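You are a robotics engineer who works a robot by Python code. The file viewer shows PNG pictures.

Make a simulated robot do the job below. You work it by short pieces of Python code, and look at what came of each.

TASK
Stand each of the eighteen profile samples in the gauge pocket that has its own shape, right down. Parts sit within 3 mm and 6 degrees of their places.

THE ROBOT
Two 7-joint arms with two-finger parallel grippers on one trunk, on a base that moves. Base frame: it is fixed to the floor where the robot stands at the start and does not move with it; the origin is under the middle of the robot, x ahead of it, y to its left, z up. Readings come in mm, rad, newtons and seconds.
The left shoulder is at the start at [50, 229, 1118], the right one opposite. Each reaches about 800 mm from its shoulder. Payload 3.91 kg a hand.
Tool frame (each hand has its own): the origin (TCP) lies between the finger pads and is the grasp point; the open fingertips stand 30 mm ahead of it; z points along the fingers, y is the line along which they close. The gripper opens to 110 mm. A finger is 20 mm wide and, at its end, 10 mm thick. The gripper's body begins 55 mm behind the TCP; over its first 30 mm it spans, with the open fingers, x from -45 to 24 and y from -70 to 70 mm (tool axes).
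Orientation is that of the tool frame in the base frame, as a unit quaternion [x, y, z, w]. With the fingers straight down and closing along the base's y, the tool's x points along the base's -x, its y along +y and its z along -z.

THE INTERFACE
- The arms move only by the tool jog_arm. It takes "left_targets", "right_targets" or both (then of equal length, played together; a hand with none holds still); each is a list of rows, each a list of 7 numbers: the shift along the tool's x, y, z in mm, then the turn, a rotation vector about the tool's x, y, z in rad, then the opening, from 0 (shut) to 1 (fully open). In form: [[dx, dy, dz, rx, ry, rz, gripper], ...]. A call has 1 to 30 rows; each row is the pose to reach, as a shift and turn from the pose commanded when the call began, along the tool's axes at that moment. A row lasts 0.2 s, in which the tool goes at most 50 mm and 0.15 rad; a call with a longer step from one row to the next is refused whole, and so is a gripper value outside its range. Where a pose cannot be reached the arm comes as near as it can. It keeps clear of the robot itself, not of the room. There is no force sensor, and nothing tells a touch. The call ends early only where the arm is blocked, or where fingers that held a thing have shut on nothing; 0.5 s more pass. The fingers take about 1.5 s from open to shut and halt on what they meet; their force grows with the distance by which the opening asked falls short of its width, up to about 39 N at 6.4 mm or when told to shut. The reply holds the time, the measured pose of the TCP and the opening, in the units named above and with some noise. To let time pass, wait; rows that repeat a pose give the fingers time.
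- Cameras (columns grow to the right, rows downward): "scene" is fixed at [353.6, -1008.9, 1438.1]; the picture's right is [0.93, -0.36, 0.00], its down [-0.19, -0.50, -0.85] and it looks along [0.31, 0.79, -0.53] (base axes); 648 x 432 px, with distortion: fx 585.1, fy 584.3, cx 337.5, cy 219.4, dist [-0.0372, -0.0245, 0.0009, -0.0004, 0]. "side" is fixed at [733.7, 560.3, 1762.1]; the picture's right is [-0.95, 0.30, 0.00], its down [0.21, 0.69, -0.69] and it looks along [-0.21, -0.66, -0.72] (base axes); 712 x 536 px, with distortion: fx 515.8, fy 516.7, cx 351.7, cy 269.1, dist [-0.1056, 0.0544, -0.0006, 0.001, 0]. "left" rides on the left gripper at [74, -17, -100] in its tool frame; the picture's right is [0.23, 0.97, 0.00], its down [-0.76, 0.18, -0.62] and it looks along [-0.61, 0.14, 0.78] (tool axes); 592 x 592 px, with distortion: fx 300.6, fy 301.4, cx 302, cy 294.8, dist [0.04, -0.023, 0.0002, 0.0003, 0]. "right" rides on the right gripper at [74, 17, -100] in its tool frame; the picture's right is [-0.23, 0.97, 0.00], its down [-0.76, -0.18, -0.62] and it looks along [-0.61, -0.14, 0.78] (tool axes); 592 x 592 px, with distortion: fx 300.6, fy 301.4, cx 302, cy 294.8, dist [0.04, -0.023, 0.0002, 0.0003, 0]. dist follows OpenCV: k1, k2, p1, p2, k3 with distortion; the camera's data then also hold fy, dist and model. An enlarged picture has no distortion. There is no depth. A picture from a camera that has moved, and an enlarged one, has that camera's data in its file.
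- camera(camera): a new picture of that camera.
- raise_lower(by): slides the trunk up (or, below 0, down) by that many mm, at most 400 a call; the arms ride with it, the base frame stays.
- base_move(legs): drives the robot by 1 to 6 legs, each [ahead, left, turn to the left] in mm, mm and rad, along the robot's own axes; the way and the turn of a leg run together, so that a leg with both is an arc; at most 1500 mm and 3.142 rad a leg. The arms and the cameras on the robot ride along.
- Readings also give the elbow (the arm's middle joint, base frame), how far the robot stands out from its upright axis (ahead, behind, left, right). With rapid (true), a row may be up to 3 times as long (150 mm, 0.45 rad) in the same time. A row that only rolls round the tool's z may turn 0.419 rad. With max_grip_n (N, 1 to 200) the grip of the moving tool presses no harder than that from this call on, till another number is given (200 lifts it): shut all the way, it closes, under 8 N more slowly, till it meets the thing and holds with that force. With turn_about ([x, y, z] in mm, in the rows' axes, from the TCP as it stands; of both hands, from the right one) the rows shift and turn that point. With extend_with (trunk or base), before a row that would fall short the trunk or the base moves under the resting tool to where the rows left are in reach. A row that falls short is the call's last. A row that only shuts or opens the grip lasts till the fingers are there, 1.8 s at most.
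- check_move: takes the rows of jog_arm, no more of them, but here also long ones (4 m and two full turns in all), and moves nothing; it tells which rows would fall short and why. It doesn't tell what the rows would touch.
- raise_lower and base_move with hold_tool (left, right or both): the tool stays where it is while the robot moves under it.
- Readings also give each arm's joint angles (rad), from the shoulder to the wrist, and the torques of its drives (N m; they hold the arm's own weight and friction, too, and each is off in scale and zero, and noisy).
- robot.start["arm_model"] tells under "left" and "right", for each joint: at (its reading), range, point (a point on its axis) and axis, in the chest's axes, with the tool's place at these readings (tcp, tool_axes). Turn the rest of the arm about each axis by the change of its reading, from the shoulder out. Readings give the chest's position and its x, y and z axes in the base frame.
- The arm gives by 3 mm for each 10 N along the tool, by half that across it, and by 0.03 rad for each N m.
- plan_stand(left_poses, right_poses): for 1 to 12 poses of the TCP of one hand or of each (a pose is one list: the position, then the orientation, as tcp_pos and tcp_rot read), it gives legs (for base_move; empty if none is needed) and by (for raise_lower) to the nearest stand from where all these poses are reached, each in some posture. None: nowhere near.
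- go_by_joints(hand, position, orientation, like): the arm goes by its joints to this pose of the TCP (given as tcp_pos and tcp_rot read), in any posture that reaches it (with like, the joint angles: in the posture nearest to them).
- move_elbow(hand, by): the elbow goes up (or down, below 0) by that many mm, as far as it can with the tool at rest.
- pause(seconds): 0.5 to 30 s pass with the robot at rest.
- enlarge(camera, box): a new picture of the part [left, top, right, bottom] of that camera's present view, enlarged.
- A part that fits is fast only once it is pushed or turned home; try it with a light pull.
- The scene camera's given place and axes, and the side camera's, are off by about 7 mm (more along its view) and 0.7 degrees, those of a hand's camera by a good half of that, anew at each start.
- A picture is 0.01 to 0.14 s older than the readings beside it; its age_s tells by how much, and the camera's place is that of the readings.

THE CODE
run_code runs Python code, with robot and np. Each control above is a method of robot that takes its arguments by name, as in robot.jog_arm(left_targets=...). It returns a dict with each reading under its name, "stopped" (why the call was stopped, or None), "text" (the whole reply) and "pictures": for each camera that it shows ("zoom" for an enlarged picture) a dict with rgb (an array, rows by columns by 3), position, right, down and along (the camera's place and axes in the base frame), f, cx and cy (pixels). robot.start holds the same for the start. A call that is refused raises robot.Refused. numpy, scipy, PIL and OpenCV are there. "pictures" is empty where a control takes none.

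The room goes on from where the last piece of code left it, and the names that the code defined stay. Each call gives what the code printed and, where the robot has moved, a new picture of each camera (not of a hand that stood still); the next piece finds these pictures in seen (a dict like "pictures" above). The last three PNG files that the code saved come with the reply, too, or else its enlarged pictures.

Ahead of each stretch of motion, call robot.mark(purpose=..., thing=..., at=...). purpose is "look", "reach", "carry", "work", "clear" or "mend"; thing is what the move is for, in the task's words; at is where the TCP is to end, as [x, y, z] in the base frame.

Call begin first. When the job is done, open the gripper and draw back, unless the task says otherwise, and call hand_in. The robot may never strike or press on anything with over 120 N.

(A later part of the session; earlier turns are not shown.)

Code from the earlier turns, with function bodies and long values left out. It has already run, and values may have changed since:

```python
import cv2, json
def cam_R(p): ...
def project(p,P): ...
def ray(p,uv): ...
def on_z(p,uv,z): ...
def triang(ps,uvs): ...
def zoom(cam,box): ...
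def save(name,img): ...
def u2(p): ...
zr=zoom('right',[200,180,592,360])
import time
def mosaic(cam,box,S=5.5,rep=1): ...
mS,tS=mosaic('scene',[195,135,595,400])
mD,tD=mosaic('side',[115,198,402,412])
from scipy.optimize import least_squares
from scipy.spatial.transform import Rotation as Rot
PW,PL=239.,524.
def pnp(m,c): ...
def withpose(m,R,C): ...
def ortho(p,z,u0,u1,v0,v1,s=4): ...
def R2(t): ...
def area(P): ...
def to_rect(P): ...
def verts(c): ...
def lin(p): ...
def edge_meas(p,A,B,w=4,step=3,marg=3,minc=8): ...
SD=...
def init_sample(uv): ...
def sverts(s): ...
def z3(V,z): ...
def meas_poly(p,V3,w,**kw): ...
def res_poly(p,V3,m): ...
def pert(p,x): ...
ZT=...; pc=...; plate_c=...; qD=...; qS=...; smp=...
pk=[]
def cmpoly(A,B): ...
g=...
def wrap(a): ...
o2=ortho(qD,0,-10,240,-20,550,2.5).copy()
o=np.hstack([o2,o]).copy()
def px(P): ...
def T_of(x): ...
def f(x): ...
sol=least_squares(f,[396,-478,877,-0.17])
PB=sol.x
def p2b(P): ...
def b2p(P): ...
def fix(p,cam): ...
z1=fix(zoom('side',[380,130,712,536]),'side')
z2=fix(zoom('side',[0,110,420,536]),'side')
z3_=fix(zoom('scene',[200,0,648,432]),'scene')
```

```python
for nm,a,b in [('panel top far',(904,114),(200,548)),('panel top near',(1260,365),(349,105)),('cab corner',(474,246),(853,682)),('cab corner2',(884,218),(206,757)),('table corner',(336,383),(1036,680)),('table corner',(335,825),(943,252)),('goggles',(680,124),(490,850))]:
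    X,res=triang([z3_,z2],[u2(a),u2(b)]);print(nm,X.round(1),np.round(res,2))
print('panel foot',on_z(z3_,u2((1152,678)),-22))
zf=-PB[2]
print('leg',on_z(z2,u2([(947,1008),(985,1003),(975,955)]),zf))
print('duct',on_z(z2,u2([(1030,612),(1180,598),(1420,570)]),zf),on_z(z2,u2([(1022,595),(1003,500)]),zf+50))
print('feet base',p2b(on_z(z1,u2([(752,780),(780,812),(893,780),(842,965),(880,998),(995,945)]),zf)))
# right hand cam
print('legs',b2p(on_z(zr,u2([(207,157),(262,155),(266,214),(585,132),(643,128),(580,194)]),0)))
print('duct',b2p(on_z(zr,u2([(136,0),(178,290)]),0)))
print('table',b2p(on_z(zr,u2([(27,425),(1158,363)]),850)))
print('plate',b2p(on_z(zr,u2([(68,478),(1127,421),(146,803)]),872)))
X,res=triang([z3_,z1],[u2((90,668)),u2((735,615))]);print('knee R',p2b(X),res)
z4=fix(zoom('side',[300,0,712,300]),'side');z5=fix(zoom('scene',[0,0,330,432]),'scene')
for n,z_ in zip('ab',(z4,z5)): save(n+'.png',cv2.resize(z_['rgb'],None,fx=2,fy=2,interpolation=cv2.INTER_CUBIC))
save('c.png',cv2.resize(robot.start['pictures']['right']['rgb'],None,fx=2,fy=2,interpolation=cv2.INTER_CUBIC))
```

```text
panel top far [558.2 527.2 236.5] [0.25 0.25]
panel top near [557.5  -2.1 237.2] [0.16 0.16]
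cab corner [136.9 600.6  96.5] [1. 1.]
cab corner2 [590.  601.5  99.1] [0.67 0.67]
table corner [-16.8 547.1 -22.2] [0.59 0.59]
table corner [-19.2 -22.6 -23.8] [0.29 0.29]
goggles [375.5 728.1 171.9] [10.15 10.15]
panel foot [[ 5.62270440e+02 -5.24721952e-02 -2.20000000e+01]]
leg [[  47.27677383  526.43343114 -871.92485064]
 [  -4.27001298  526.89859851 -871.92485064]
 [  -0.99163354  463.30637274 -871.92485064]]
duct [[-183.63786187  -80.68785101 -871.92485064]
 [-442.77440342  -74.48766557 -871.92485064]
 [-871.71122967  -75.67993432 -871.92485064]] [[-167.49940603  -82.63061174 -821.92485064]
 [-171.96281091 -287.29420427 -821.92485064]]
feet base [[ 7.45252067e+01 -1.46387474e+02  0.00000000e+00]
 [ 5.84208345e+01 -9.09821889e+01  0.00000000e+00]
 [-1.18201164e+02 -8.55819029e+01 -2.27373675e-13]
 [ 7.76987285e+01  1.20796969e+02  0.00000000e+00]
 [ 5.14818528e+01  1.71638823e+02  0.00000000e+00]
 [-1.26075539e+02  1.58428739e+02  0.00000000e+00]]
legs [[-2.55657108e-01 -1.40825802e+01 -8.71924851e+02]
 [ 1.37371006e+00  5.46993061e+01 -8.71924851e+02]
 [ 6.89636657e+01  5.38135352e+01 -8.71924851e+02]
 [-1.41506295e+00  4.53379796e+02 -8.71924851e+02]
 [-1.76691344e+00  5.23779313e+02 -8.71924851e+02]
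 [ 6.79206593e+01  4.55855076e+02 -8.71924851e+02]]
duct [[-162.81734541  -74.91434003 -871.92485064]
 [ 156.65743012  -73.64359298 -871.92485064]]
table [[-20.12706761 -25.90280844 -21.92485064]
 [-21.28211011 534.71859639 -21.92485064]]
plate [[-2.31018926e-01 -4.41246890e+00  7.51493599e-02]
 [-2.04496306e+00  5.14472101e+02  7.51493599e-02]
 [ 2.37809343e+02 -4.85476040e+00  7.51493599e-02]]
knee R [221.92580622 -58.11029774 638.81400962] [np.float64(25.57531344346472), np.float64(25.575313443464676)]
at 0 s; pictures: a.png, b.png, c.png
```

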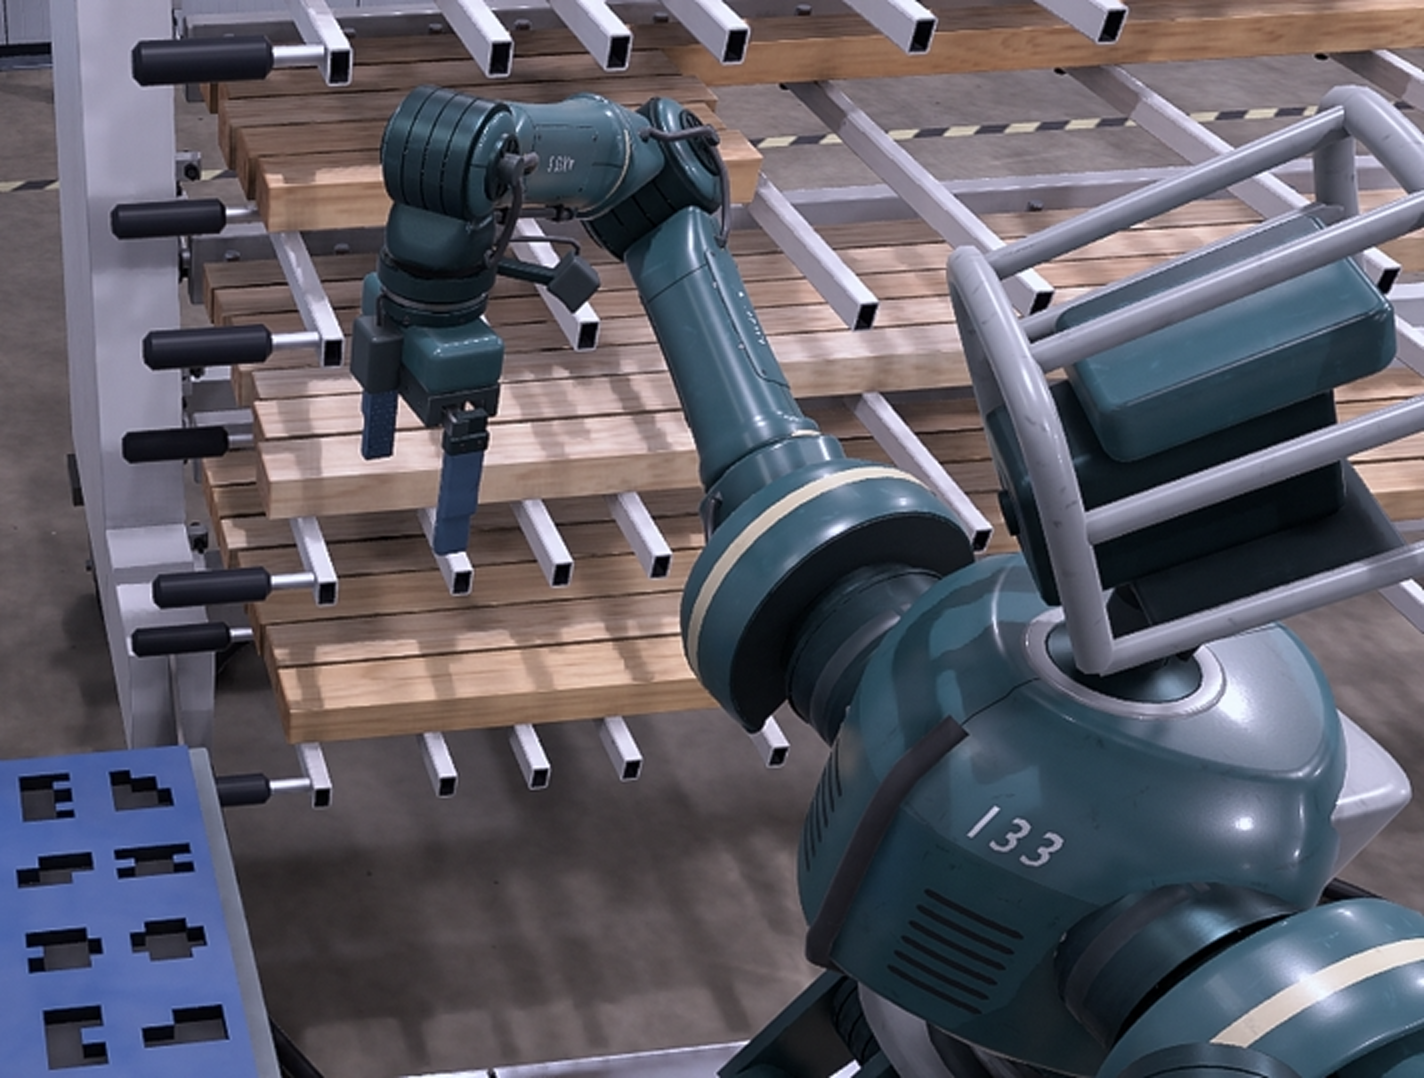

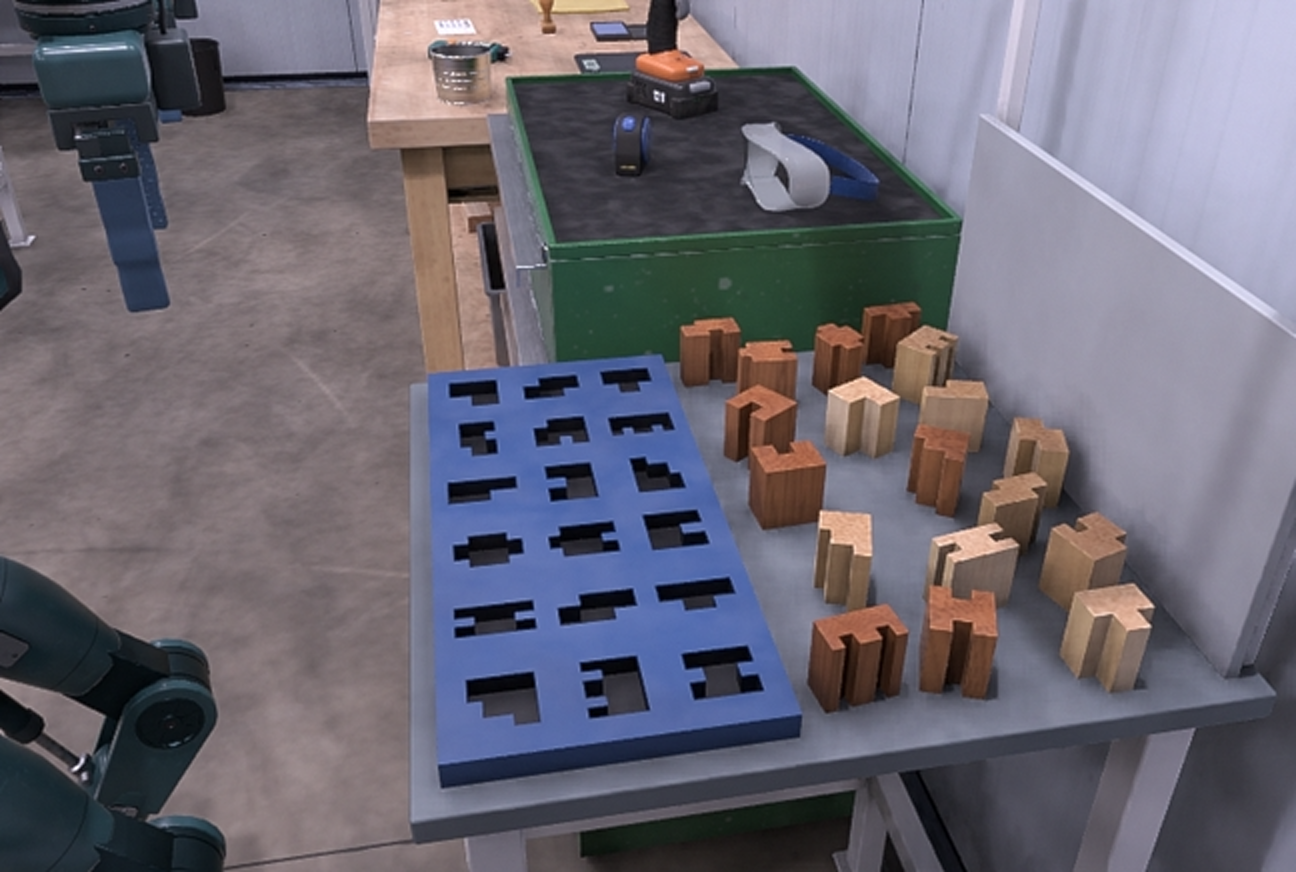

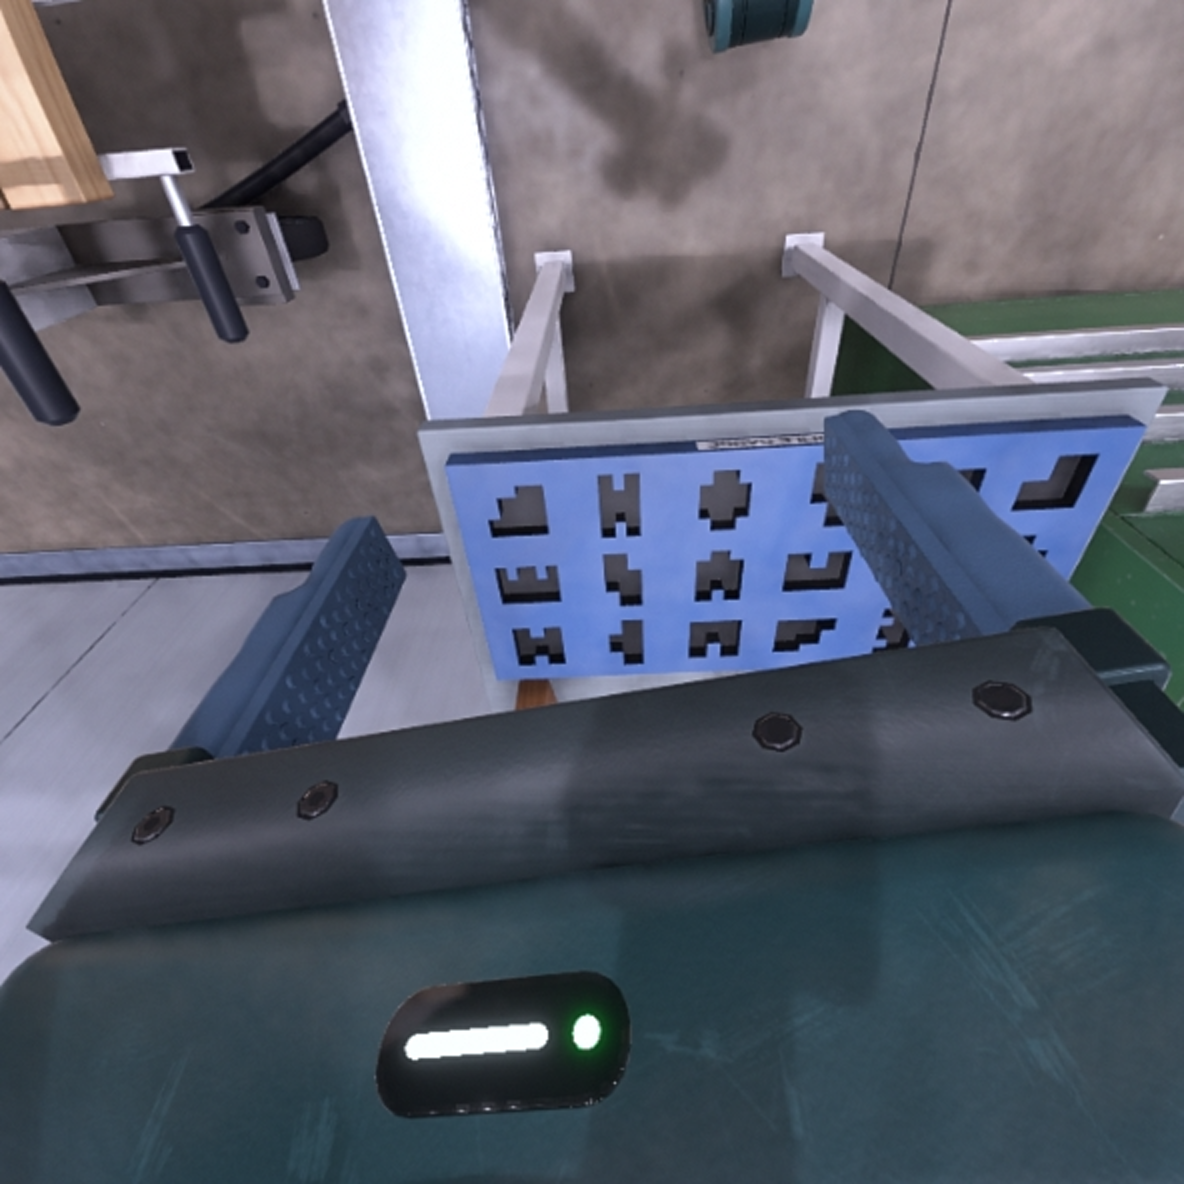

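```python
g1=fix(zoom('scene',[0,0,150,165]),'scene');g2=fix(zoom('side',[385,5,525,160]),'side');g3=fix(zoom('side',[540,290,712,470]),'side')
for n,z_ in zip('abc',(g1,g2,g3)): save(n+'.png',cv2.resize(z_['rgb'],None,fx=2,fy=2,interpolation=cv2.INTER_CUBIC))
def on_plane(p,uv,P0,n):
    v=ray(p,uv);t=((np.array(P0)-p['position'])@n)/(v@n);return p['position']+v*t[:,None]
Rpb=T_of(PB)[0]
print(p2b(on_plane(z1,u2([(1055,190),(985,262),(940,362),(955,378),(985,410),(1000,470),(1005,520)]),b2p([0,0,0]),Rpb[1])).round(0))
print(p2b(on_plane(z5,u2([(0,240),(20,265),(20,290),(0,305)]),b2p([0,0,0]),Rpb[1])).round(0))
print('left thigh',p2b(on_plane(z5,u2([(0,558),(60,580),(140,642),(195,648),(215,705),(168,717)]),b2p([0,125,0]),Rpb[1])).round(0))
print('right thigh',p2b(on_plane(z1,u2([(965,380),(875,460),(820,510),(765,575),(700,600)]),b2p([0,-125,0]),Rpb[1])).round(0))
r=robot.camera(camera='left');print(r.keys())
r=robot.enlarge(camera='left',box=[0,0,300,300]);print(r.keys(),r['text'])
```

```text
[[ 124.   -0. 1195.]
 [ 161.   -0. 1138.]
 [ 168.   -0. 1036.]
 [ 147.   -0. 1012.]
 [ 102.   -0.  959.]
 [  55.   -0.  863.]
 [  20.   -0.  776.]]
[[ 163.    0. 1073.]
 [ 171.    0. 1050.]
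 [ 165.    0. 1029.]
 [ 148.   -0. 1018.]]
left thigh [[ 48. 125. 691.]
 [ 94. 125. 649.]
 [149. 125. 544.]
 [203. 125. 518.]
 [207. 125. 426.]
 [154. 125. 425.]]
right thigh [[   3. -125.  836.]
 [  77. -125.  742.]
 [ 126. -125.  678.]
 [ 171. -125.  581.]
 [ 246. -125.  566.]]
dict_keys(['stopped', 'text', 'taken', 'pictures'])
dict_keys(['stopped', 'text', '1.94 times; it has an f, cx and cy of its own', 'pictures']) 1.94 times; it has an f, cx and cy of its own
at 0 s; pictures: a.png, b.png, c.png
```

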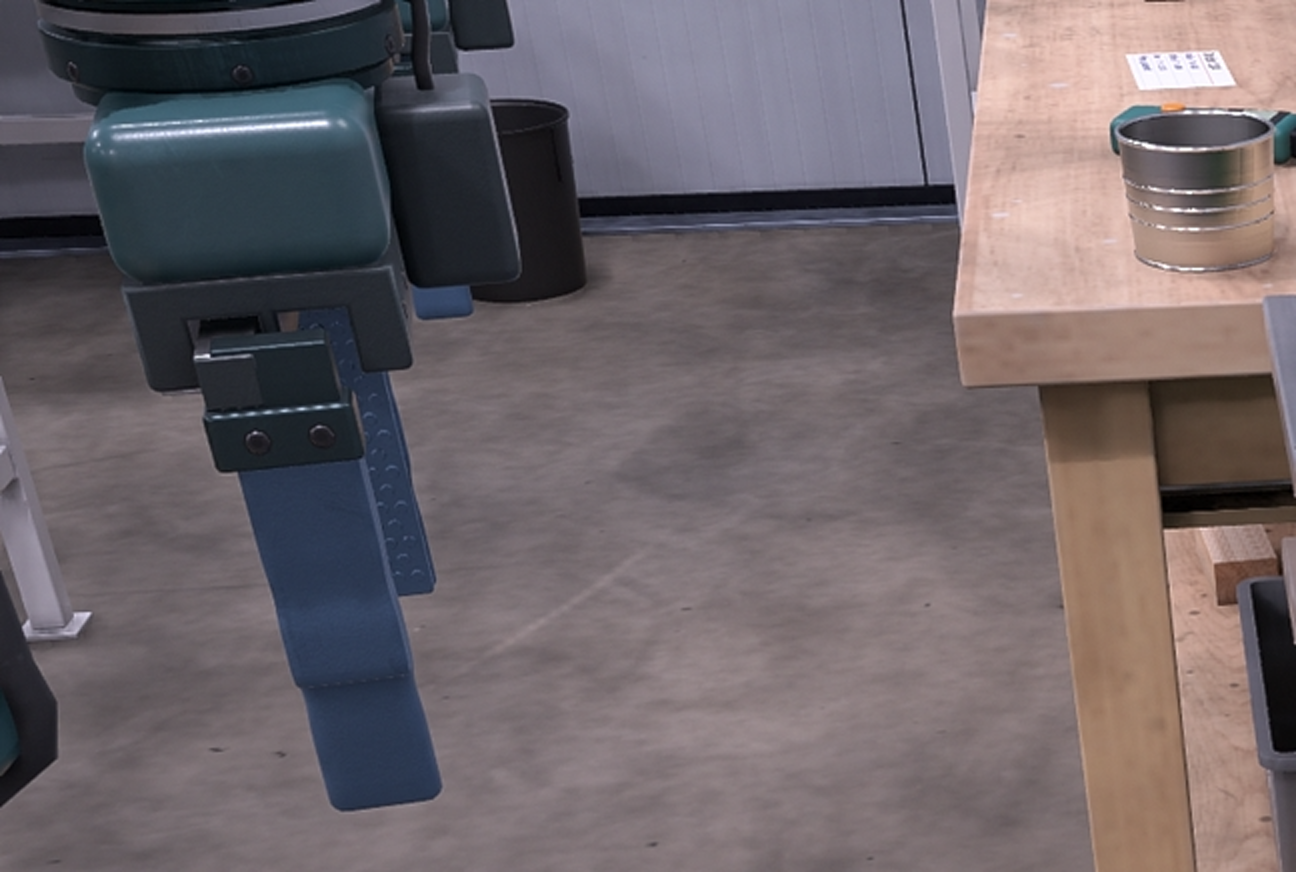

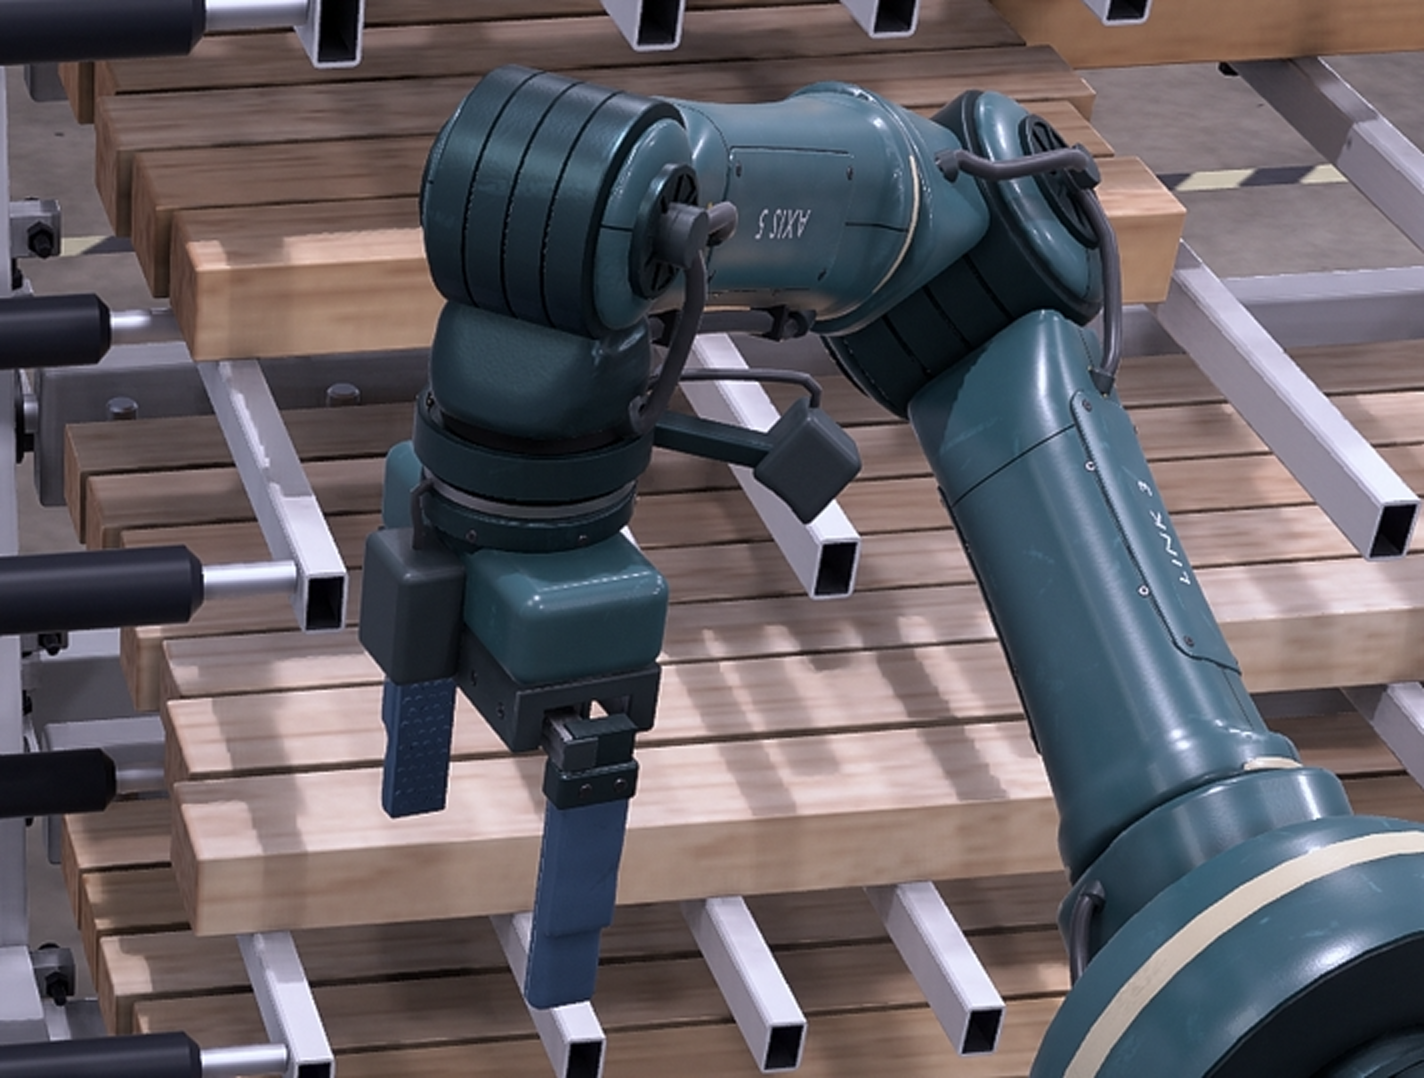

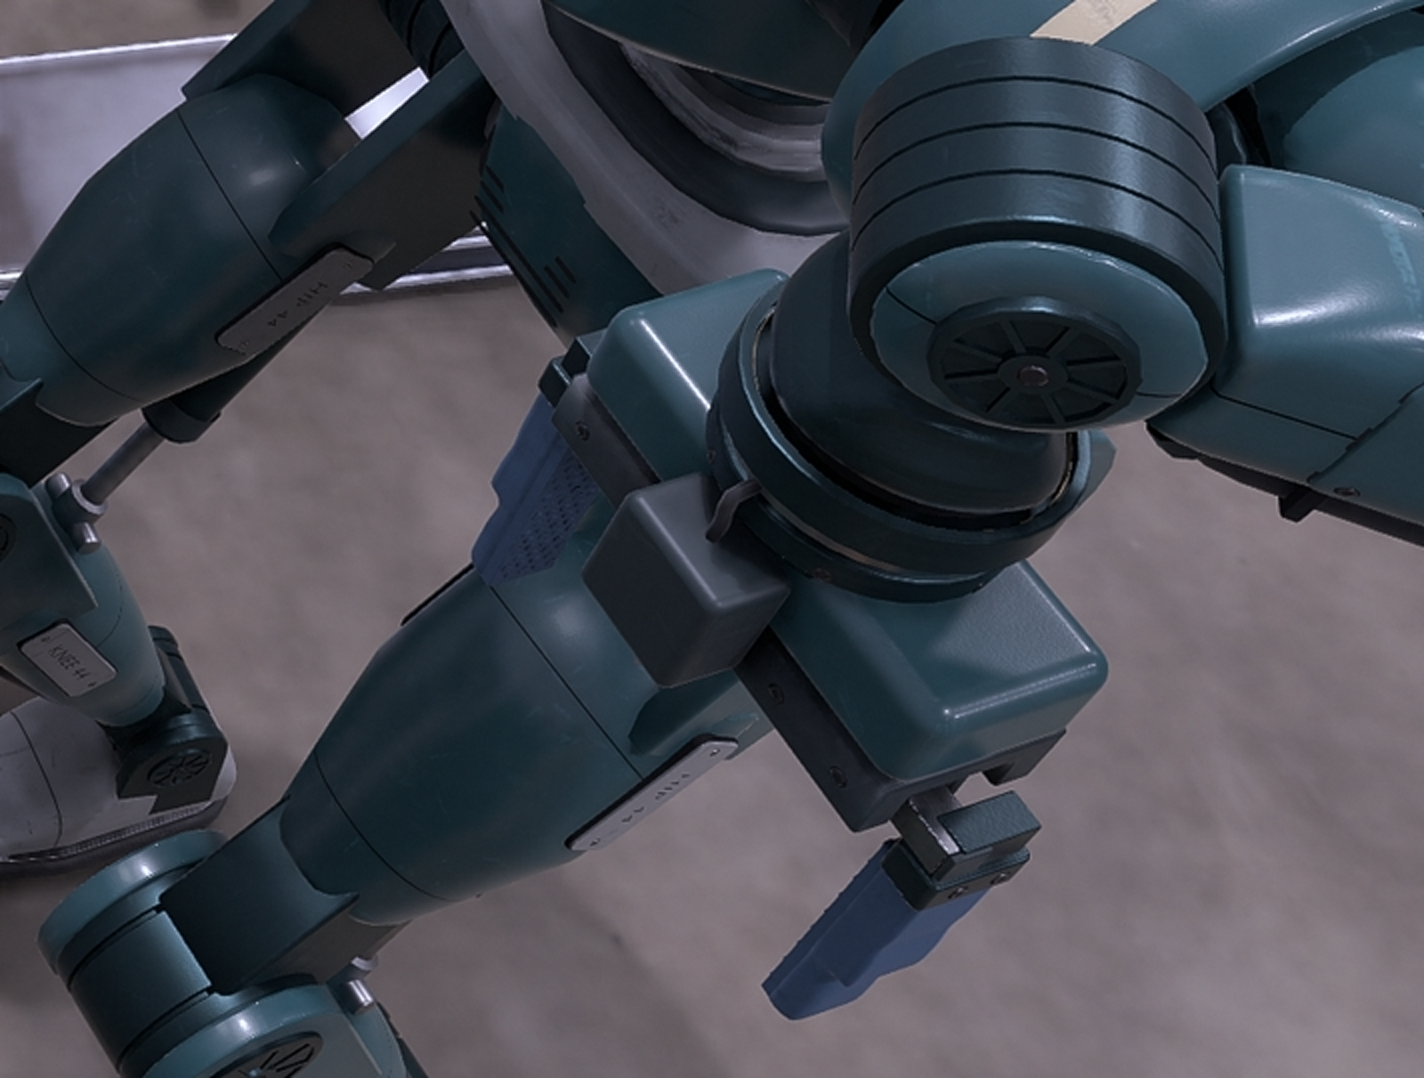

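```python
def tryit(h,p,rv=(0,0,0)):
    cur=np.array(robot.start[h+'_tcp_pos']);d=np.array(p)-cur
    row=[-d[0],d[1],-d[2],*rv,0.6]
    try: r=robot.check_move(**{h+'_targets':[list(map(float,row))]});return r
    except robot.Refused as e: return {'text':str(e)}
t0=time.time()
for p in [(600,-229,910),(640,-229,910),(655,-229,910),(680,-229,910),(260,0,915),(230,0,915),(200,0,915),(230,-40,915),(200,-130,915),(200,-215,915),(380,215,915),(300,130,915)]:
    r=tryit('right',p);print(p,r['text'][:700].replace('\n',' | '))
print(r.keys(),time.time()-t0)
print(robot.plan_stand(right_poses=[[*p2b([500,105,40]),0,1,0,0]])['text'])
```

```text
(600, -229, 910) right hand would fall short: row 1 (row 1: joint 1, 2 at its end (1 is at the shoulder); short by 61.0 mm and 0.0 rad; another posture of the arm reaches the last pose; with extend_with the robot looks for a place from which the rows are in reach)
(640, -229, 910) right hand would fall short: row 1 (row 1: joint 1, 2 at its end (1 is at the shoulder); short by 100.0 mm and 0.0 rad; another posture of the arm reaches the last pose; with extend_with the robot looks for a place from which the rows are in reach)
(655, -229, 910) right hand would fall short: row 1 (row 1: joint 1, 2 at its end (1 is at the shoulder); short by 114.0 mm and 0.0 rad; another posture of the arm reaches the last pose; with extend_with the robot looks for a place from which the rows are in reach)
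(680, -229, 910) right hand would fall short: row 1 (row 1: joint 1, 2 at its end (1 is at the shoulder); short by 138.0 mm and 0.0 rad; no clear posture reaches the last pose from here; it does with the base 100.0 mm ahead and 0.0 to the left; it does with the tool turned by [0.0, -0.524, 0.0] rad about the base axes; with extend_with the robot looks for a place from which the rows are in reach)
(260, 0, 915) right hand would fall short: row 1 (row 1: joint 1, 2 at its end (1 is at the shoulder); short by 111.0 mm and 0.0 rad; another posture of the arm reaches the last pose; with extend_with the robot looks for a place from which the rows are in reach)
(230, 0, 915) right hand would fall short: row 1 (row 1: joint 1, 2 at its end (1 is at the shoulder); short by 117.0 mm and 0.0 rad; another posture of the arm reaches the last pose; with extend_with the robot looks for a place from which the rows are in reach)
(200, 0, 915) right hand would fall short: row 1 (row 1: the arm would meet the robot's body; short by 167.0 mm and 0.0 rad; no clear posture reaches the last pose from here; it does with the base -71.0 mm ahead and 71.0 to the left; it does with the tool turned by [-0.367, 0.367, 0.0] rad about the base axes; with extend_with the robot looks for a place from which the rows are in reach)
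(230, -40, 915) right hand would fall short: row 1 (row 1: joint 1, 2, 4 at its end (1 is at the shoulder); short by 75.0 mm and 0.0 rad; another posture of the arm reaches the last pose; with extend_with the robot looks for a place from which the rows are in reach)
(200, -130, 915) right hand would fall short: row 1 (row 1: joint 4 at its end (1 is at the shoulder); short by 165.0 mm and 0.0 rad; the last pose is in reach with the trunk moved by -250.0 mm; with extend_with the robot looks for a place from which the rows are in reach)
(200, -215, 915) right hand would fall short: row 1 (row 1: joint 4 at its end (1 is at the shoulder); short by 143.0 mm and 0.0 rad; the last pose is in reach with the trunk moved by -200.0 mm; with extend_with the robot looks for a place from which the rows are in reach)
(380, 215, 915) right hand would fall short: row 1 (row 1: joint 2 at its end (1 is at the shoulder); short by 340.0 mm and 0.0 rad; no clear posture reaches the last pose from here; it does with the base 71.0 mm ahead and 71.0 to the left; it does with the tool turned by [0.192, 0.192, 0.0] rad about the base axes; with extend_with the robot looks for a place from which the rows are in reach)
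(300, 130, 915) right hand would fall short: row 1 (row 1: joint 1, 2 at its end (1 is at the shoulder); short by 246.0 mm and 0.0 rad; another posture of the arm reaches the last pose; with extend_with the robot looks for a place from which the rows are in reach)
dict_keys(['stopped', 'text', 'right hand would fall short', 'pictures']) 3.644352674484253
legs: None
by: None
at 0 s; pictures: scene, side
```

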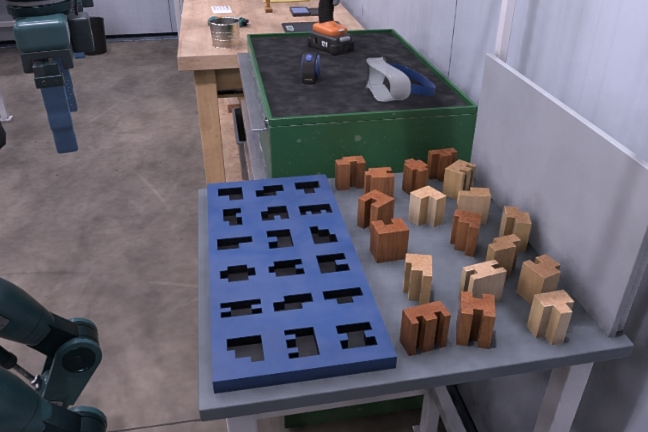

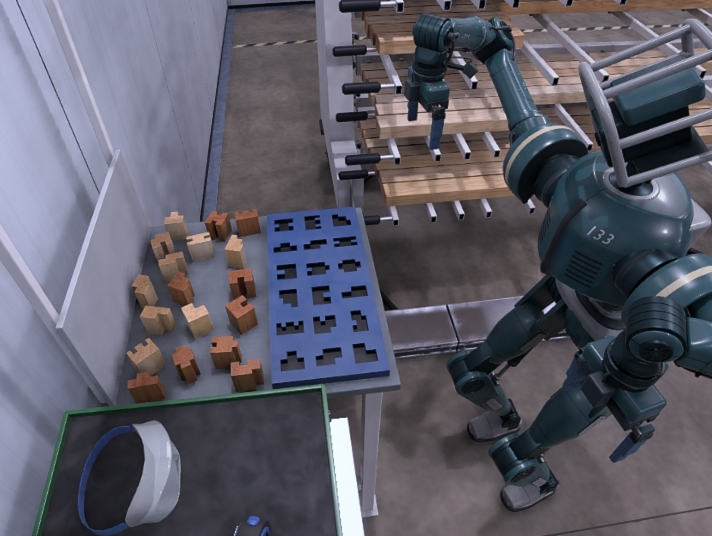

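```python
AM=robot.start['arm_model']
def rotm(a,t):
    a=np.asarray(a,float);a=a/np.linalg.norm(a);K=np.array([[0,-a[2],a[1]],[a[2],0,-a[0]],[-a[1],a[0],0]])
    return np.eye(3)+np.sin(t)*K+(1-np.cos(t))*K@K
def fk0(h,q):
    m=AM[h];R=np.eye(3);t=np.zeros(3);pts=[];axs=[]
    for i in range(7):
        p=np.array(m['point'][i]);a=np.array(m['axis'][i]);pts.append(R@p+t);axs.append(R@a)
        Ri=rotm(a,q[i]-m['at'][i]);t=t+R@(p-Ri@p);R=R@Ri
    return R@np.array(m['tcp'])+t,R@np.array(m['tool_axes']).T,np.array(pts),np.array(axs)
np.set_printoptions(suppress=True,linewidth=160)
for h in AM:
    p,R,pts,axs=fk0(h,np.zeros(7));print(h,p.round(2));print(R.round(4));print(np.c_[pts.round(2),axs.round(4)])
# finger profile from the right hand camera in tool axes
def toolcam(h):
    s=1 if h=='right' else -1
    al=np.array([-0.608,-0.1397*s,0.7816]);al/=np.linalg.norm(al);rt=np.array([-17*s,74,0.]);rt/=np.linalg.norm(rt);al-=rt*(al@rt);al/=np.linalg.norm(al)
    return np.array([rt,np.cross(al,rt),al]),np.array([74,17.*s,-100])
tc=withpose(zr,*toolcam('right'));print(cam_R(tc))
pts=u2([(646,404),(672,398),(712,398),(730,418),(775,472),(830,476),(900,555),(935,580),(1042,695),(922,728),(870,735)])
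print(on_plane(tc,pts,[10,0,0],np.array([1.,0,0])).round(1))
print(on_plane(tc,u2([(646,404),(646,522),(781,750)]),[0,55,0],np.array([0,1.,0])).round(1))
for u in (300,380,420,450,480):
  print(u,robot.plan_stand(right_poses=[[*p2b([u,105,40]),0,1,0,0]])['text'].replace('\n',' '))
```

```text
left [  49.92  228.96 -799.91]
[[-1.      0.0001  0.    ]
 [ 0.0001  1.     -0.0001]
 [-0.     -0.0001 -1.    ]]
[[  50.      164.6       0.        0.       -1.        0.    ]
 [  50.      229.        0.        1.        0.        0.    ]
 [  50.02    228.97    -93.03      0.        0.0001    1.    ]
 [  70.02    228.94   -309.95     -0.0001   -1.        0.0001]
 [  50.02    229.01   -405.92      0.        0.0001    1.    ]
 [  49.99    228.89   -609.91     -0.0001   -1.        0.0001]
 [  49.95    228.96   -664.91     -0.        0.0001    1.    ]]
right [  49.98 -229.09 -800.  ]
[[-1.      0.0001  0.    ]
 [ 0.0001  1.     -0.0001]
 [-0.     -0.0001 -1.    ]]
[[  50.     -164.6       0.        0.       -1.        0.    ]
 [  50.     -229.        0.       -1.        0.        0.    ]
 [  50.01   -229.04    -93.02     -0.0001   -0.0001   -1.    ]
 [  69.94   -229.05   -310.01     -0.0001   -1.        0.    ]
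 [  49.94   -229.01   -405.99      0.       -0.0001   -1.    ]
 [  49.96   -229.09   -610.       -0.0001   -1.        0.    ]
 [  49.97   -229.08   -665.        0.       -0.0001   -1.    ]]
[[-0.22389751  0.97461269  0.        ]
 [-0.76172733 -0.17499141 -0.62381847]
 [-0.6079814  -0.1396714   0.78156927]]
[[ 10.   52.9  30.3]
 [ 10.   56.7  30.5]
 [ 10.   61.5  27.9]
 [ 10.   61.6  20.8]
 [ 10.   61.4   4.6]
 [ 10.   66.5   1.3]
 [ 10.   66.1 -16.6]
 [ 10.   67.  -21.7]
 [ 10.   66.7 -39.6]
 [ 10.   56.3 -41.3]
 [ 10.   52.1 -41.1]]
[[  6.3  55.   37.9]
 [-15.3  55.   38.1]
 [-13.9  55.  -19.3]]
300 legs: [[150.0, -75.0, 0.0], [0.0, 0.0, 0.262]] by: 0.0
380 legs: [[150.0, -150.0, 0.0], [0.0, 0.0, 0.524]] by: 0.0
420 legs: [[150.0, -150.0, 0.0], [0.0, 0.0, 1.047]] by: 0.0
450 legs: [[150.0, -150.0, 0.0], [0.0, 0.0, 1.047]] by: 0.0
480 legs: [[150.0, -150.0, 0.0], [0.0, 0.0, 1.047]] by: 0.0
at 0 s; pictures: scene, side
```

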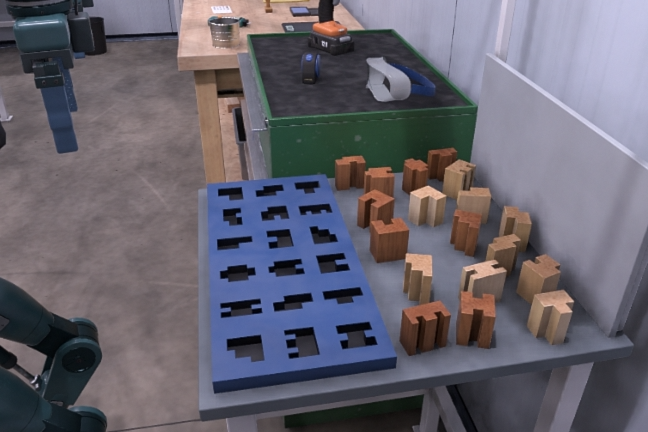

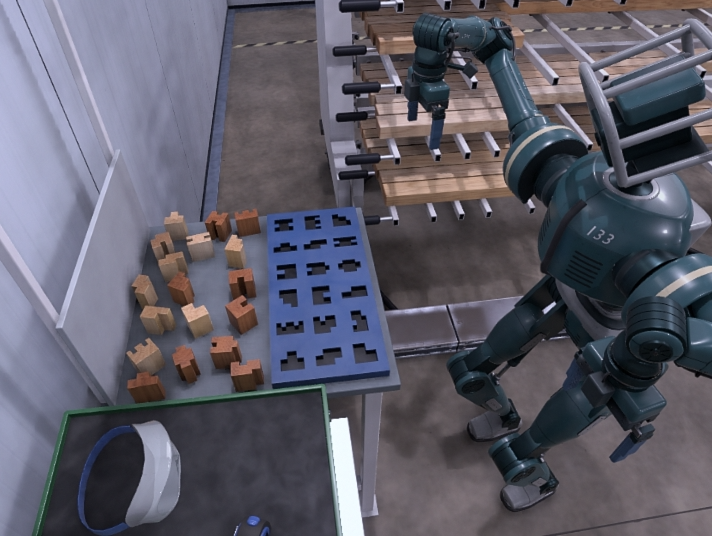

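```python
def ps(**kw):
    r=robot.plan_stand(**kw);L=r.get('legs')
    s=r['text'].replace('\n',' ')
    if L: s+=' uv='+str(b2p([L[0][0],L[0][1],0])[:2].round())
    return s
for P in [(-900,0,950),(-1300,200,950),(0,1200,950)]:
    print(P,ps(right_poses=[[*P,0,1,0,0]]))
for u,v in [(480,262),(500,262),(520,262),(560,262),(480,450),(500,450),(520,450)]:
    for h in('right','left'):
        print(u,v,h,ps(**{h+'_poses':[[*p2b([u,v,40]),0,1,0,0]]}))
for u in (300,330,360,390,420):
    print(u,ps(right_poses=[[*p2b([u,33,40]),0,1,0,0]],left_poses=[[*p2b([u,491,40]),0,1,0,0]]))
```

```text
(-900, 0, 950) legs: [[-525.0, 150.0, 0.0]] by: 0.0 uv=[-1021.   463.]
(-1300, 200, 950) legs: [[-900.0, 375.0, 0.0]] by: 0.0 uv=[-1429.   620.]
(0, 1200, 950) legs: [[-225.0, 1050.0, 0.0]] by: 0.0 uv=[-880. 1401.]
480 262 right legs: [[150.0, -150.0, 0.0], [0.0, 0.0, 1.047]] by: 0.0 uv=[-304.  283.]
480 262 left legs: [[150.0, -150.0, 0.0], [0.0, 0.0, -1.571]] by: 0.0 uv=[-304.  283.]
500 262 right legs: [[150.0, -150.0, 0.0], [0.0, 0.0, 1.047]] by: 0.0 uv=[-304.  283.]
500 262 left legs: [[150.0, -150.0, 0.0], [0.0, 0.0, -1.571]] by: 0.0 uv=[-304.  283.]
520 262 right legs: None by: None
520 262 left legs: None by: None
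560 262 right legs: None by: None
560 262 left legs: None by: None
480 450 right legs: [[300.0, 300.0, 0.0], [0.0, 0.0, 0.524]] by: 0.0 uv=[-234.  752.]
480 450 left legs: [[150.0, -150.0, 0.0], [0.0, 0.0, -1.047]] by: 0.0 uv=[-304.  283.]
500 450 right legs: [[300.0, 300.0, 0.0], [0.0, 0.0, 0.524]] by: 0.0 uv=[-234.  752.]
500 450 left legs: [[300.0, 300.0, 0.0], [0.0, 0.0, -1.571]] by: 0.0 uv=[-234.  752.]
520 450 right legs: None by: None
520 450 left legs: None by: None
300 legs: [[150.0, -150.0, 0.0], [0.0, 0.0, -0.262]] by: 0.0 uv=[-304.  283.]
330 legs: None by: None
360 legs: None by: None
390 legs: None by: None
420 legs: None by: None
at 0 s; pictures: scene, side
```

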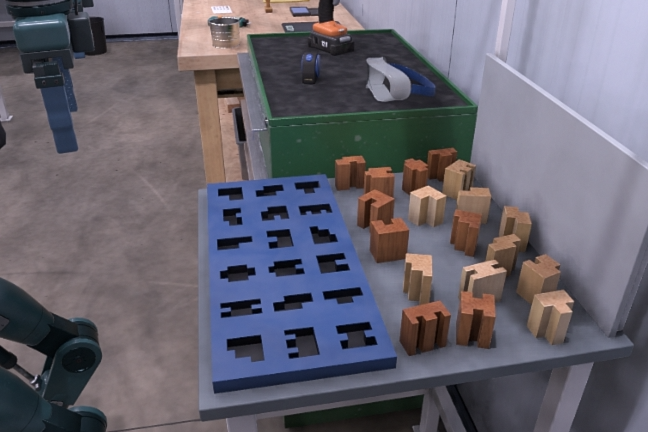

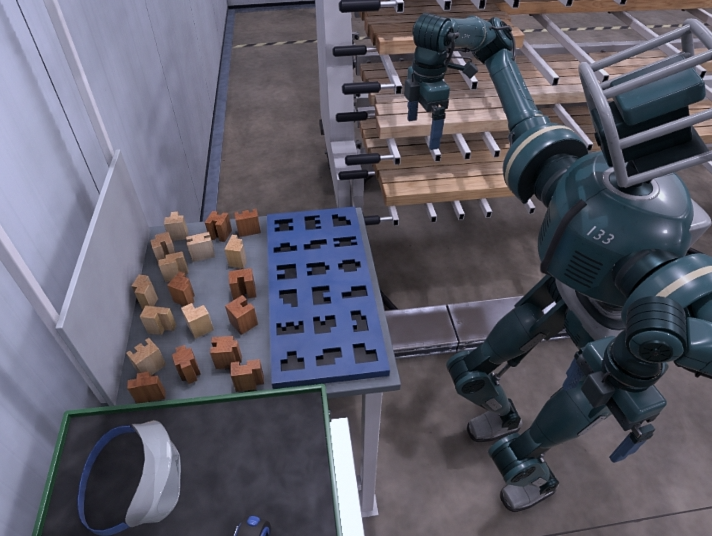

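```python
lib=r'''
import numpy as np
from scipy.spatial.transform import Rotation as Rot
def Rx(t): c,s=np.cos(t),np.sin(t);return np.array([[1,0,0],[0,c,-s],[0,s,c]])
def Ry(t): c,s=np.cos(t),np.sin(t);return np.array([[c,0,s],[0,1,0],[-s,0,c]])
def Rz(t): c,s=np.cos(t),np.sin(t);return np.array([[c,-s,0],[s,c,0],[0,0,1]])
def HT(R=None,t=(0,0,0)):
    T=np.eye(4)
    if R is not None: T[:3,:3]=R
    T[:3,3]=t;return T
def inv(T): return HT(T[:3,:3].T,-T[:3,:3].T@T[:3,3])
def app(T,P): return np.asarray(P,float)@T[:3,:3].T+T[:3,3]
DOWN=np.diag([-1.,1,-1])
QR=np.array([[-1.15192,2.96706],[-0.40143,2.56563],[-2.56563,2.56563],[0.03491,2.51327],[-2.86234,2.86234],[-2.00713,2.00713],[-3.00197,3.00197]])
def fk(h,q):
    s=1 if h=='left' else -1
    S=np.array([50,229.*s,0]);R=Ry(-q[0])@Rx(s*q[1])@Rz(s*q[2]);E=S+R@[20,0,-310];R=R@Ry(-q[3]);W=E+R@[-20,0,-300]
    R=R@Rz(s*q[4])@Ry(-q[5])@Rz(s*q[6]);return HT(R@DOWN,W+R@[0,0,-190]),S,E,W
L1,L2=np.hypot(20,310),np.hypot(20,300);A0=np.arctan2(20,310)+np.arctan2(20,300)
def ik_all(h,T,psi,br=0,wr=-1):
    """psi: swivel, 0 = elbow down, pi/2 = elbow outward, pi = up. returns q (n,7), E (n,3), W, dist"""
    s=1 if h=='left' else -1
    S=np.array([50,229.*s,0]);W=T[:3,3]-190*T[:3,2];d=W-S;D=np.linalg.norm(d)
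    c=(D*D-L1*L1-L2*L2)/(2*L1*L2)
    if abs(c)>1: return None
    q4=np.arccos(c)+A0;w=np.array([20,0,-310.])+Ry(-q4)@[-20,0,-300];w/=np.linalg.norm(w)
    e=np.array([20,0,-310.]);e=e-w*(e@w);e/=np.linalg.norm(e);F0=np.array([w,e,np.cross(w,e)])
    n=d/D;dn=np.array([0,0,-1.]);dn=dn-n*(dn@n);dn/=np.linalg.norm(dn);out=s*np.cross(n,dn)
    psi=np.atleast_1d(psi);ee=np.cos(psi)[:,None]*dn+np.sin(psi)[:,None]*out
    F=np.stack([np.broadcast_to(n,ee.shape),ee,np.cross(n,ee)],-1);R=F@F0
    b=np.arcsin(np.clip(-R[:,1,2],-1,1));a=np.arctan2(R[:,0,2],R[:,2,2]);g=np.arctan2(R[:,1,0],R[:,1,1])
    q1,q2,q3=-a,s*b,s*g
    wp=lambda x:(x+np.pi)%(2*np.pi)-np.pi
    if br: q1,q2,q3=wp(q1+np.pi),np.pi-q2,wp(q3+np.pi)
    M=np.transpose(R@Ry(-q4),(0,2,1))@(T[:3,:3]@DOWN)
    b=np.arccos(np.clip(M[:,2,2],-1,1));a=np.arctan2(M[:,1,2],M[:,0,2]);g=np.arctan2(M[:,2,1],-M[:,2,0])
    q5,q6,q7=s*a,-b,s*g
    if wr>0: q5,q6,q7=wp(q5+np.pi),-q6,wp(q7+np.pi)
    return np.stack([q1,q2,q3,np.full_like(q1,q4),q5,q6,q7],1),S+R@np.array([20,0,-310.]),W,D
def boxpts(x0,x1,y0,y1,z0,z1,st=6):
    g=[np.linspace(a,b,max(2,int(np.ceil(abs(b-a)/st))+1)) for a,b in((x0,x1),(y0,y1),(z0,z1))]
    P=np.stack(np.meshgrid(*g,indexing='ij'),-1);m=np.ones(P.shape[:3],bool);m[1:-1,1:-1,1:-1]=False;return P[m]
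def finger_boxes(g):
    B=[]
    for s in(1,-1):
        for x,y0,y1,z0,z1 in((10,0,10,2,30),(10,0,14.5,-42,3),(13,-2,16,-70,-42)):
            B.append((-x,x,*sorted([s*(g/2+y0),s*(g/2+y1)]),z0,z1))
    return B
BODY=[(-22,22,-56,56,-75,-55),(-25,25,-58,58,-105,-75),(-45,-24,-20,20,-102,-62)]
_bp=np.vstack([boxpts(*b,st=12) for b in BODY])
def grip_pts(h,g):
    s=1 if h=='right' else -1
    P=np.vstack([boxpts(*b,st=7) for b in finger_boxes(g)]+[_bp]);P=np.c_[P,np.zeros(len(P))]
    return np.vstack([P,[[0,0,-122,43],[0,0,-150,42],[0,0,-190,62],[83,19*s,-112,25],[55,13*s,-120,14]]])
def poly_dist(P,V):
    A=V;B=np.roll(V,-1,0);d=B-A;w=P[:,None]-A
    t=np.clip((w*d).sum(-1)/(d*d).sum(-1),0,1);D=np.linalg.norm(w-t[...,None]*d,axis=-1).min(1)
    cond=(A[:,1]>P[:,None,1])!=(B[:,1]>P[:,None,1])
    xi=A[:,0]+w[...,1]*d[:,0]/np.where(abs(d[:,1])<1e-12,1e-12,d[:,1])
    ins=((cond&(P[:,None,0]<xi)).sum(1)%2)==1
    return np.where(ins,-D,D)
def prism_dist(P,r,V,zt):
    m=(P[:,2]-r<zt+30)&(np.linalg.norm(P[:,:2]-V.mean(0),axis=1)-r<75)
    if not m.any(): return 30.
    d=poly_dist(P[m,:2],V);dz=P[m,2]-zt
    return min(30.,(np.where((d<0)&(dz<0),np.maximum(d,dz),np.hypot(np.maximum(d,0),np.maximum(dz,0)))-r[m]).min())
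ENV=np.array([[559,700,-3,529,-100,238],[572,700,-3,40,-100,1000],[572,700,485,529,-100,1000],[610,700,-2000,2000,-900,2000],[135,600,599,1300,-900,100],[150,560,670,1300,0,185]],float)
def env_dist(P,r):
    d=np.maximum(np.maximum(ENV[:,0::2]-P[:,None],P[:,None]-ENV[:,1::2]),0)
    return (np.linalg.norm(d,axis=-1).min(1)-r).min()
'''
open('lib.py','w').write(lib);exec(lib)
for h in AM:
    q=np.array(AM[h]['at']);T,S,E,W=fk(h,q);psi=np.radians(np.arange(0,360,0.5));Q=ik_all(h,T,psi,1,1)[0];j=np.abs(Q-q).max(1).argmin();print(h,T[:3,3].round(1),np.degrees(psi[j]),np.abs(Q-q).max(1).min())
# true outlines: pocket outline less 0.5 mm, in the pocket's orientation
def inset(V,d):
    e=np.roll(V,-1,0)-V;e/=np.linalg.norm(e,axis=1,keepdims=True);n=np.c_[-e[:,1],e[:,0]];return V+d*(n+np.roll(n,1,0))
for i,p in enumerate(pk): p['xy']=np.array([44+76*(i%3),49.5+85*(i//3)])
ZTAB,ZFL,HS=-22.,-18.,60.
for k,s in smp.items():
    s['B']=inset(pk[s['pk']]['V'],0.53)
    s['T0']=HT(Rz(s['th']-s['qs'][0]*np.pi/2),[*s['xy'],ZTAB]);s['sym']=len(s['qs'])>1
    s['Tg']=[HT(Rz(a),[*pk[s['pk']]['xy'],ZFL]) for a in([0,np.pi] if s['sym'] else [0])]
def foot(k,T): return app(T,z3(smp[k]['B'],0))[:,:2]
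def centroid(V):
    x,y=V.T;x1,y1=np.roll(x,-1),np.roll(y,-1);c=x*y1-x1*y;return np.array([((x+x1)*c).sum(),((y+y1)*c).sum()])/(3*c.sum())
def prof(V,ss):
    hi=np.full(len(ss),-99.);lo=np.full(len(ss),99.)
    for a,b in zip(V,np.roll(V,-1,0)):
        if abs(a[1]-b[1])<0.3:
            m=(ss>=min(a[0],b[0]))&(ss<=max(a[0],b[0]));hi[m]=np.maximum(hi[m],a[1]);lo[m]=np.minimum(lo[m],a[1])
    return hi,lo
XZ=np.stack(np.meshgrid(np.arange(-9.5,10,1),np.arange(-29.5,30,1)),-1).reshape(-1,2)
def make_grasp(k,yq,al,depth=30):
    V=smp[k]['B']@R2(yq*np.pi/2);cen=centroid(V);a=np.radians(al)
    R=Ry(-a)@DOWN   # al>0: wrist leans to the camera side
    zt=HS-depth+30*np.cos(a)+10*abs(np.sin(a))-(2 if abs(al)>=20 else 0)
    P=np.c_[XZ[:,0],0*XZ[:,0],XZ[:,1]]@R.T+[0,0,zt];P=P[P[:,2]<HS][:,[0,2]]
    def q(o):
        hi,lo=prof(V,P[:,0]+o);H,L=hi.max(),lo.min()
        if H<-50: return 0,0,0,0,0
        A=cv2.convexHull(P[hi>H-0.4].astype(np.float32));B=cv2.convexHull(P[lo<L+0.4].astype(np.float32))
        if len(A)<3 or len(B)<3: return 0,H,L,0,0
        ar,I=cv2.intersectConvexConvex(A,B*np.float32(1.00001))
        if I is None or ar<=0: return 0,H,L,0,0
        return ar,H,L,I[:,0,0].mean()+o,min((hi>H-0.4).sum(),(lo<L+0.4).sum())
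    os_=np.arange(-26,26.1,1);Q=np.array([q(o) for o in os_]);best=None
    for i in range(2,len(os_)-2):
        w=Q[i-2:i+3]
        if np.ptp(w[:,1])>0.5 or np.ptp(w[:,2])>0.5: continue
        sc=0.7*w[:,0].min()+0.3*w[:,4].min()-6*abs(Q[i,3]-cen[0])
        if w[:,0].min()>90 and(best is None or sc>best[0]): best=(sc,i)
    if best is None: return None
    sc,i=best;ar,H,L,cx_,_=Q[i]
    G=HT(Rz(yq*np.pi/2))@HT(R,[os_[i],(H+L)/2,zt])
    return dict(k=k,yq=yq,al=al,G=G,w=H-L,score=sc,ar=ar,off=cx_-cen[0])
t0=time.time()
GR={k:[g for yq in range(4) for al in(-40,-30,-20,-10,0,10,20,30,35) if (g:=make_grasp(k,yq,al))] for k in smp}
print(time.time()-t0)
for k in smp: print(k,[(g['yq'],round(g['w']),round(g['ar']),round(g['off']),round(g['score'])) for g in GR[k] if g['al']==0 and g['yq']<2],len(GR[k]))
```

```text
left [294.7 328.4  -8.8] 102.0 0.00146194900800245
right [ 293.9 -333.4   78.6] 98.0 0.002411683958477573
4.368633508682251
1 [(0, 46, 551, 0, 507), (1, 48, 551, 3, 550)] 36
2 [(0, 46, 551, 0, 566), (1, 48, 551, 0, 440)] 36
3 [(0, 32, 493, 0, 478), (1, 58, 551, 0, 563)] 36
4 [(0, 46, 551, 2, 448), (1, 48, 551, -3, 549)] 36
5 [(0, 32, 551, 0, 566), (1, 58, 551, 0, 476)] 36
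6 [(0, 54, 377, -10, 328), (1, 40, 551, -11, 502)] 36
7 [(0, 32, 551, 0, 566), (1, 58, 203, 0, 250)] 36
8 [(0, 54, 551, 0, 563), (1, 40, 522, -17, 373)] 36
9 [(0, 37, 493, -7, 406), (1, 46, 551, 9, 482)] 36
10 [(0, 40, 551, 0, 536), (1, 54, 261, 0, 300)] 36
11 [(0, 48, 551, 0, 564), (1, 46, 551, 0, 440)] 36
12 [(0, 48, 551, 7, 522), (1, 46, 551, 4, 543)] 36
13 [(0, 32, 551, -2, 553), (1, 58, 493, 5, 447)] 36
14 [(0, 54, 551, 0, 565), (1, 40, 435, 0, 448)] 36
15 [(0, 40, 551, 0, 566), (1, 54, 551, 0, 507)] 36
16 [(0, 40, 551, 0, 564), (1, 54, 435, 0, 376)] 36
17 [(0, 58, 551, 5, 507), (1, 32, 464, 19, 336)] 36
18 [(0, 32, 551, 0, 566), (1, 58, 522, 3, 457)] 36
at 0 s; pictures: none, as the robot has not moved
```

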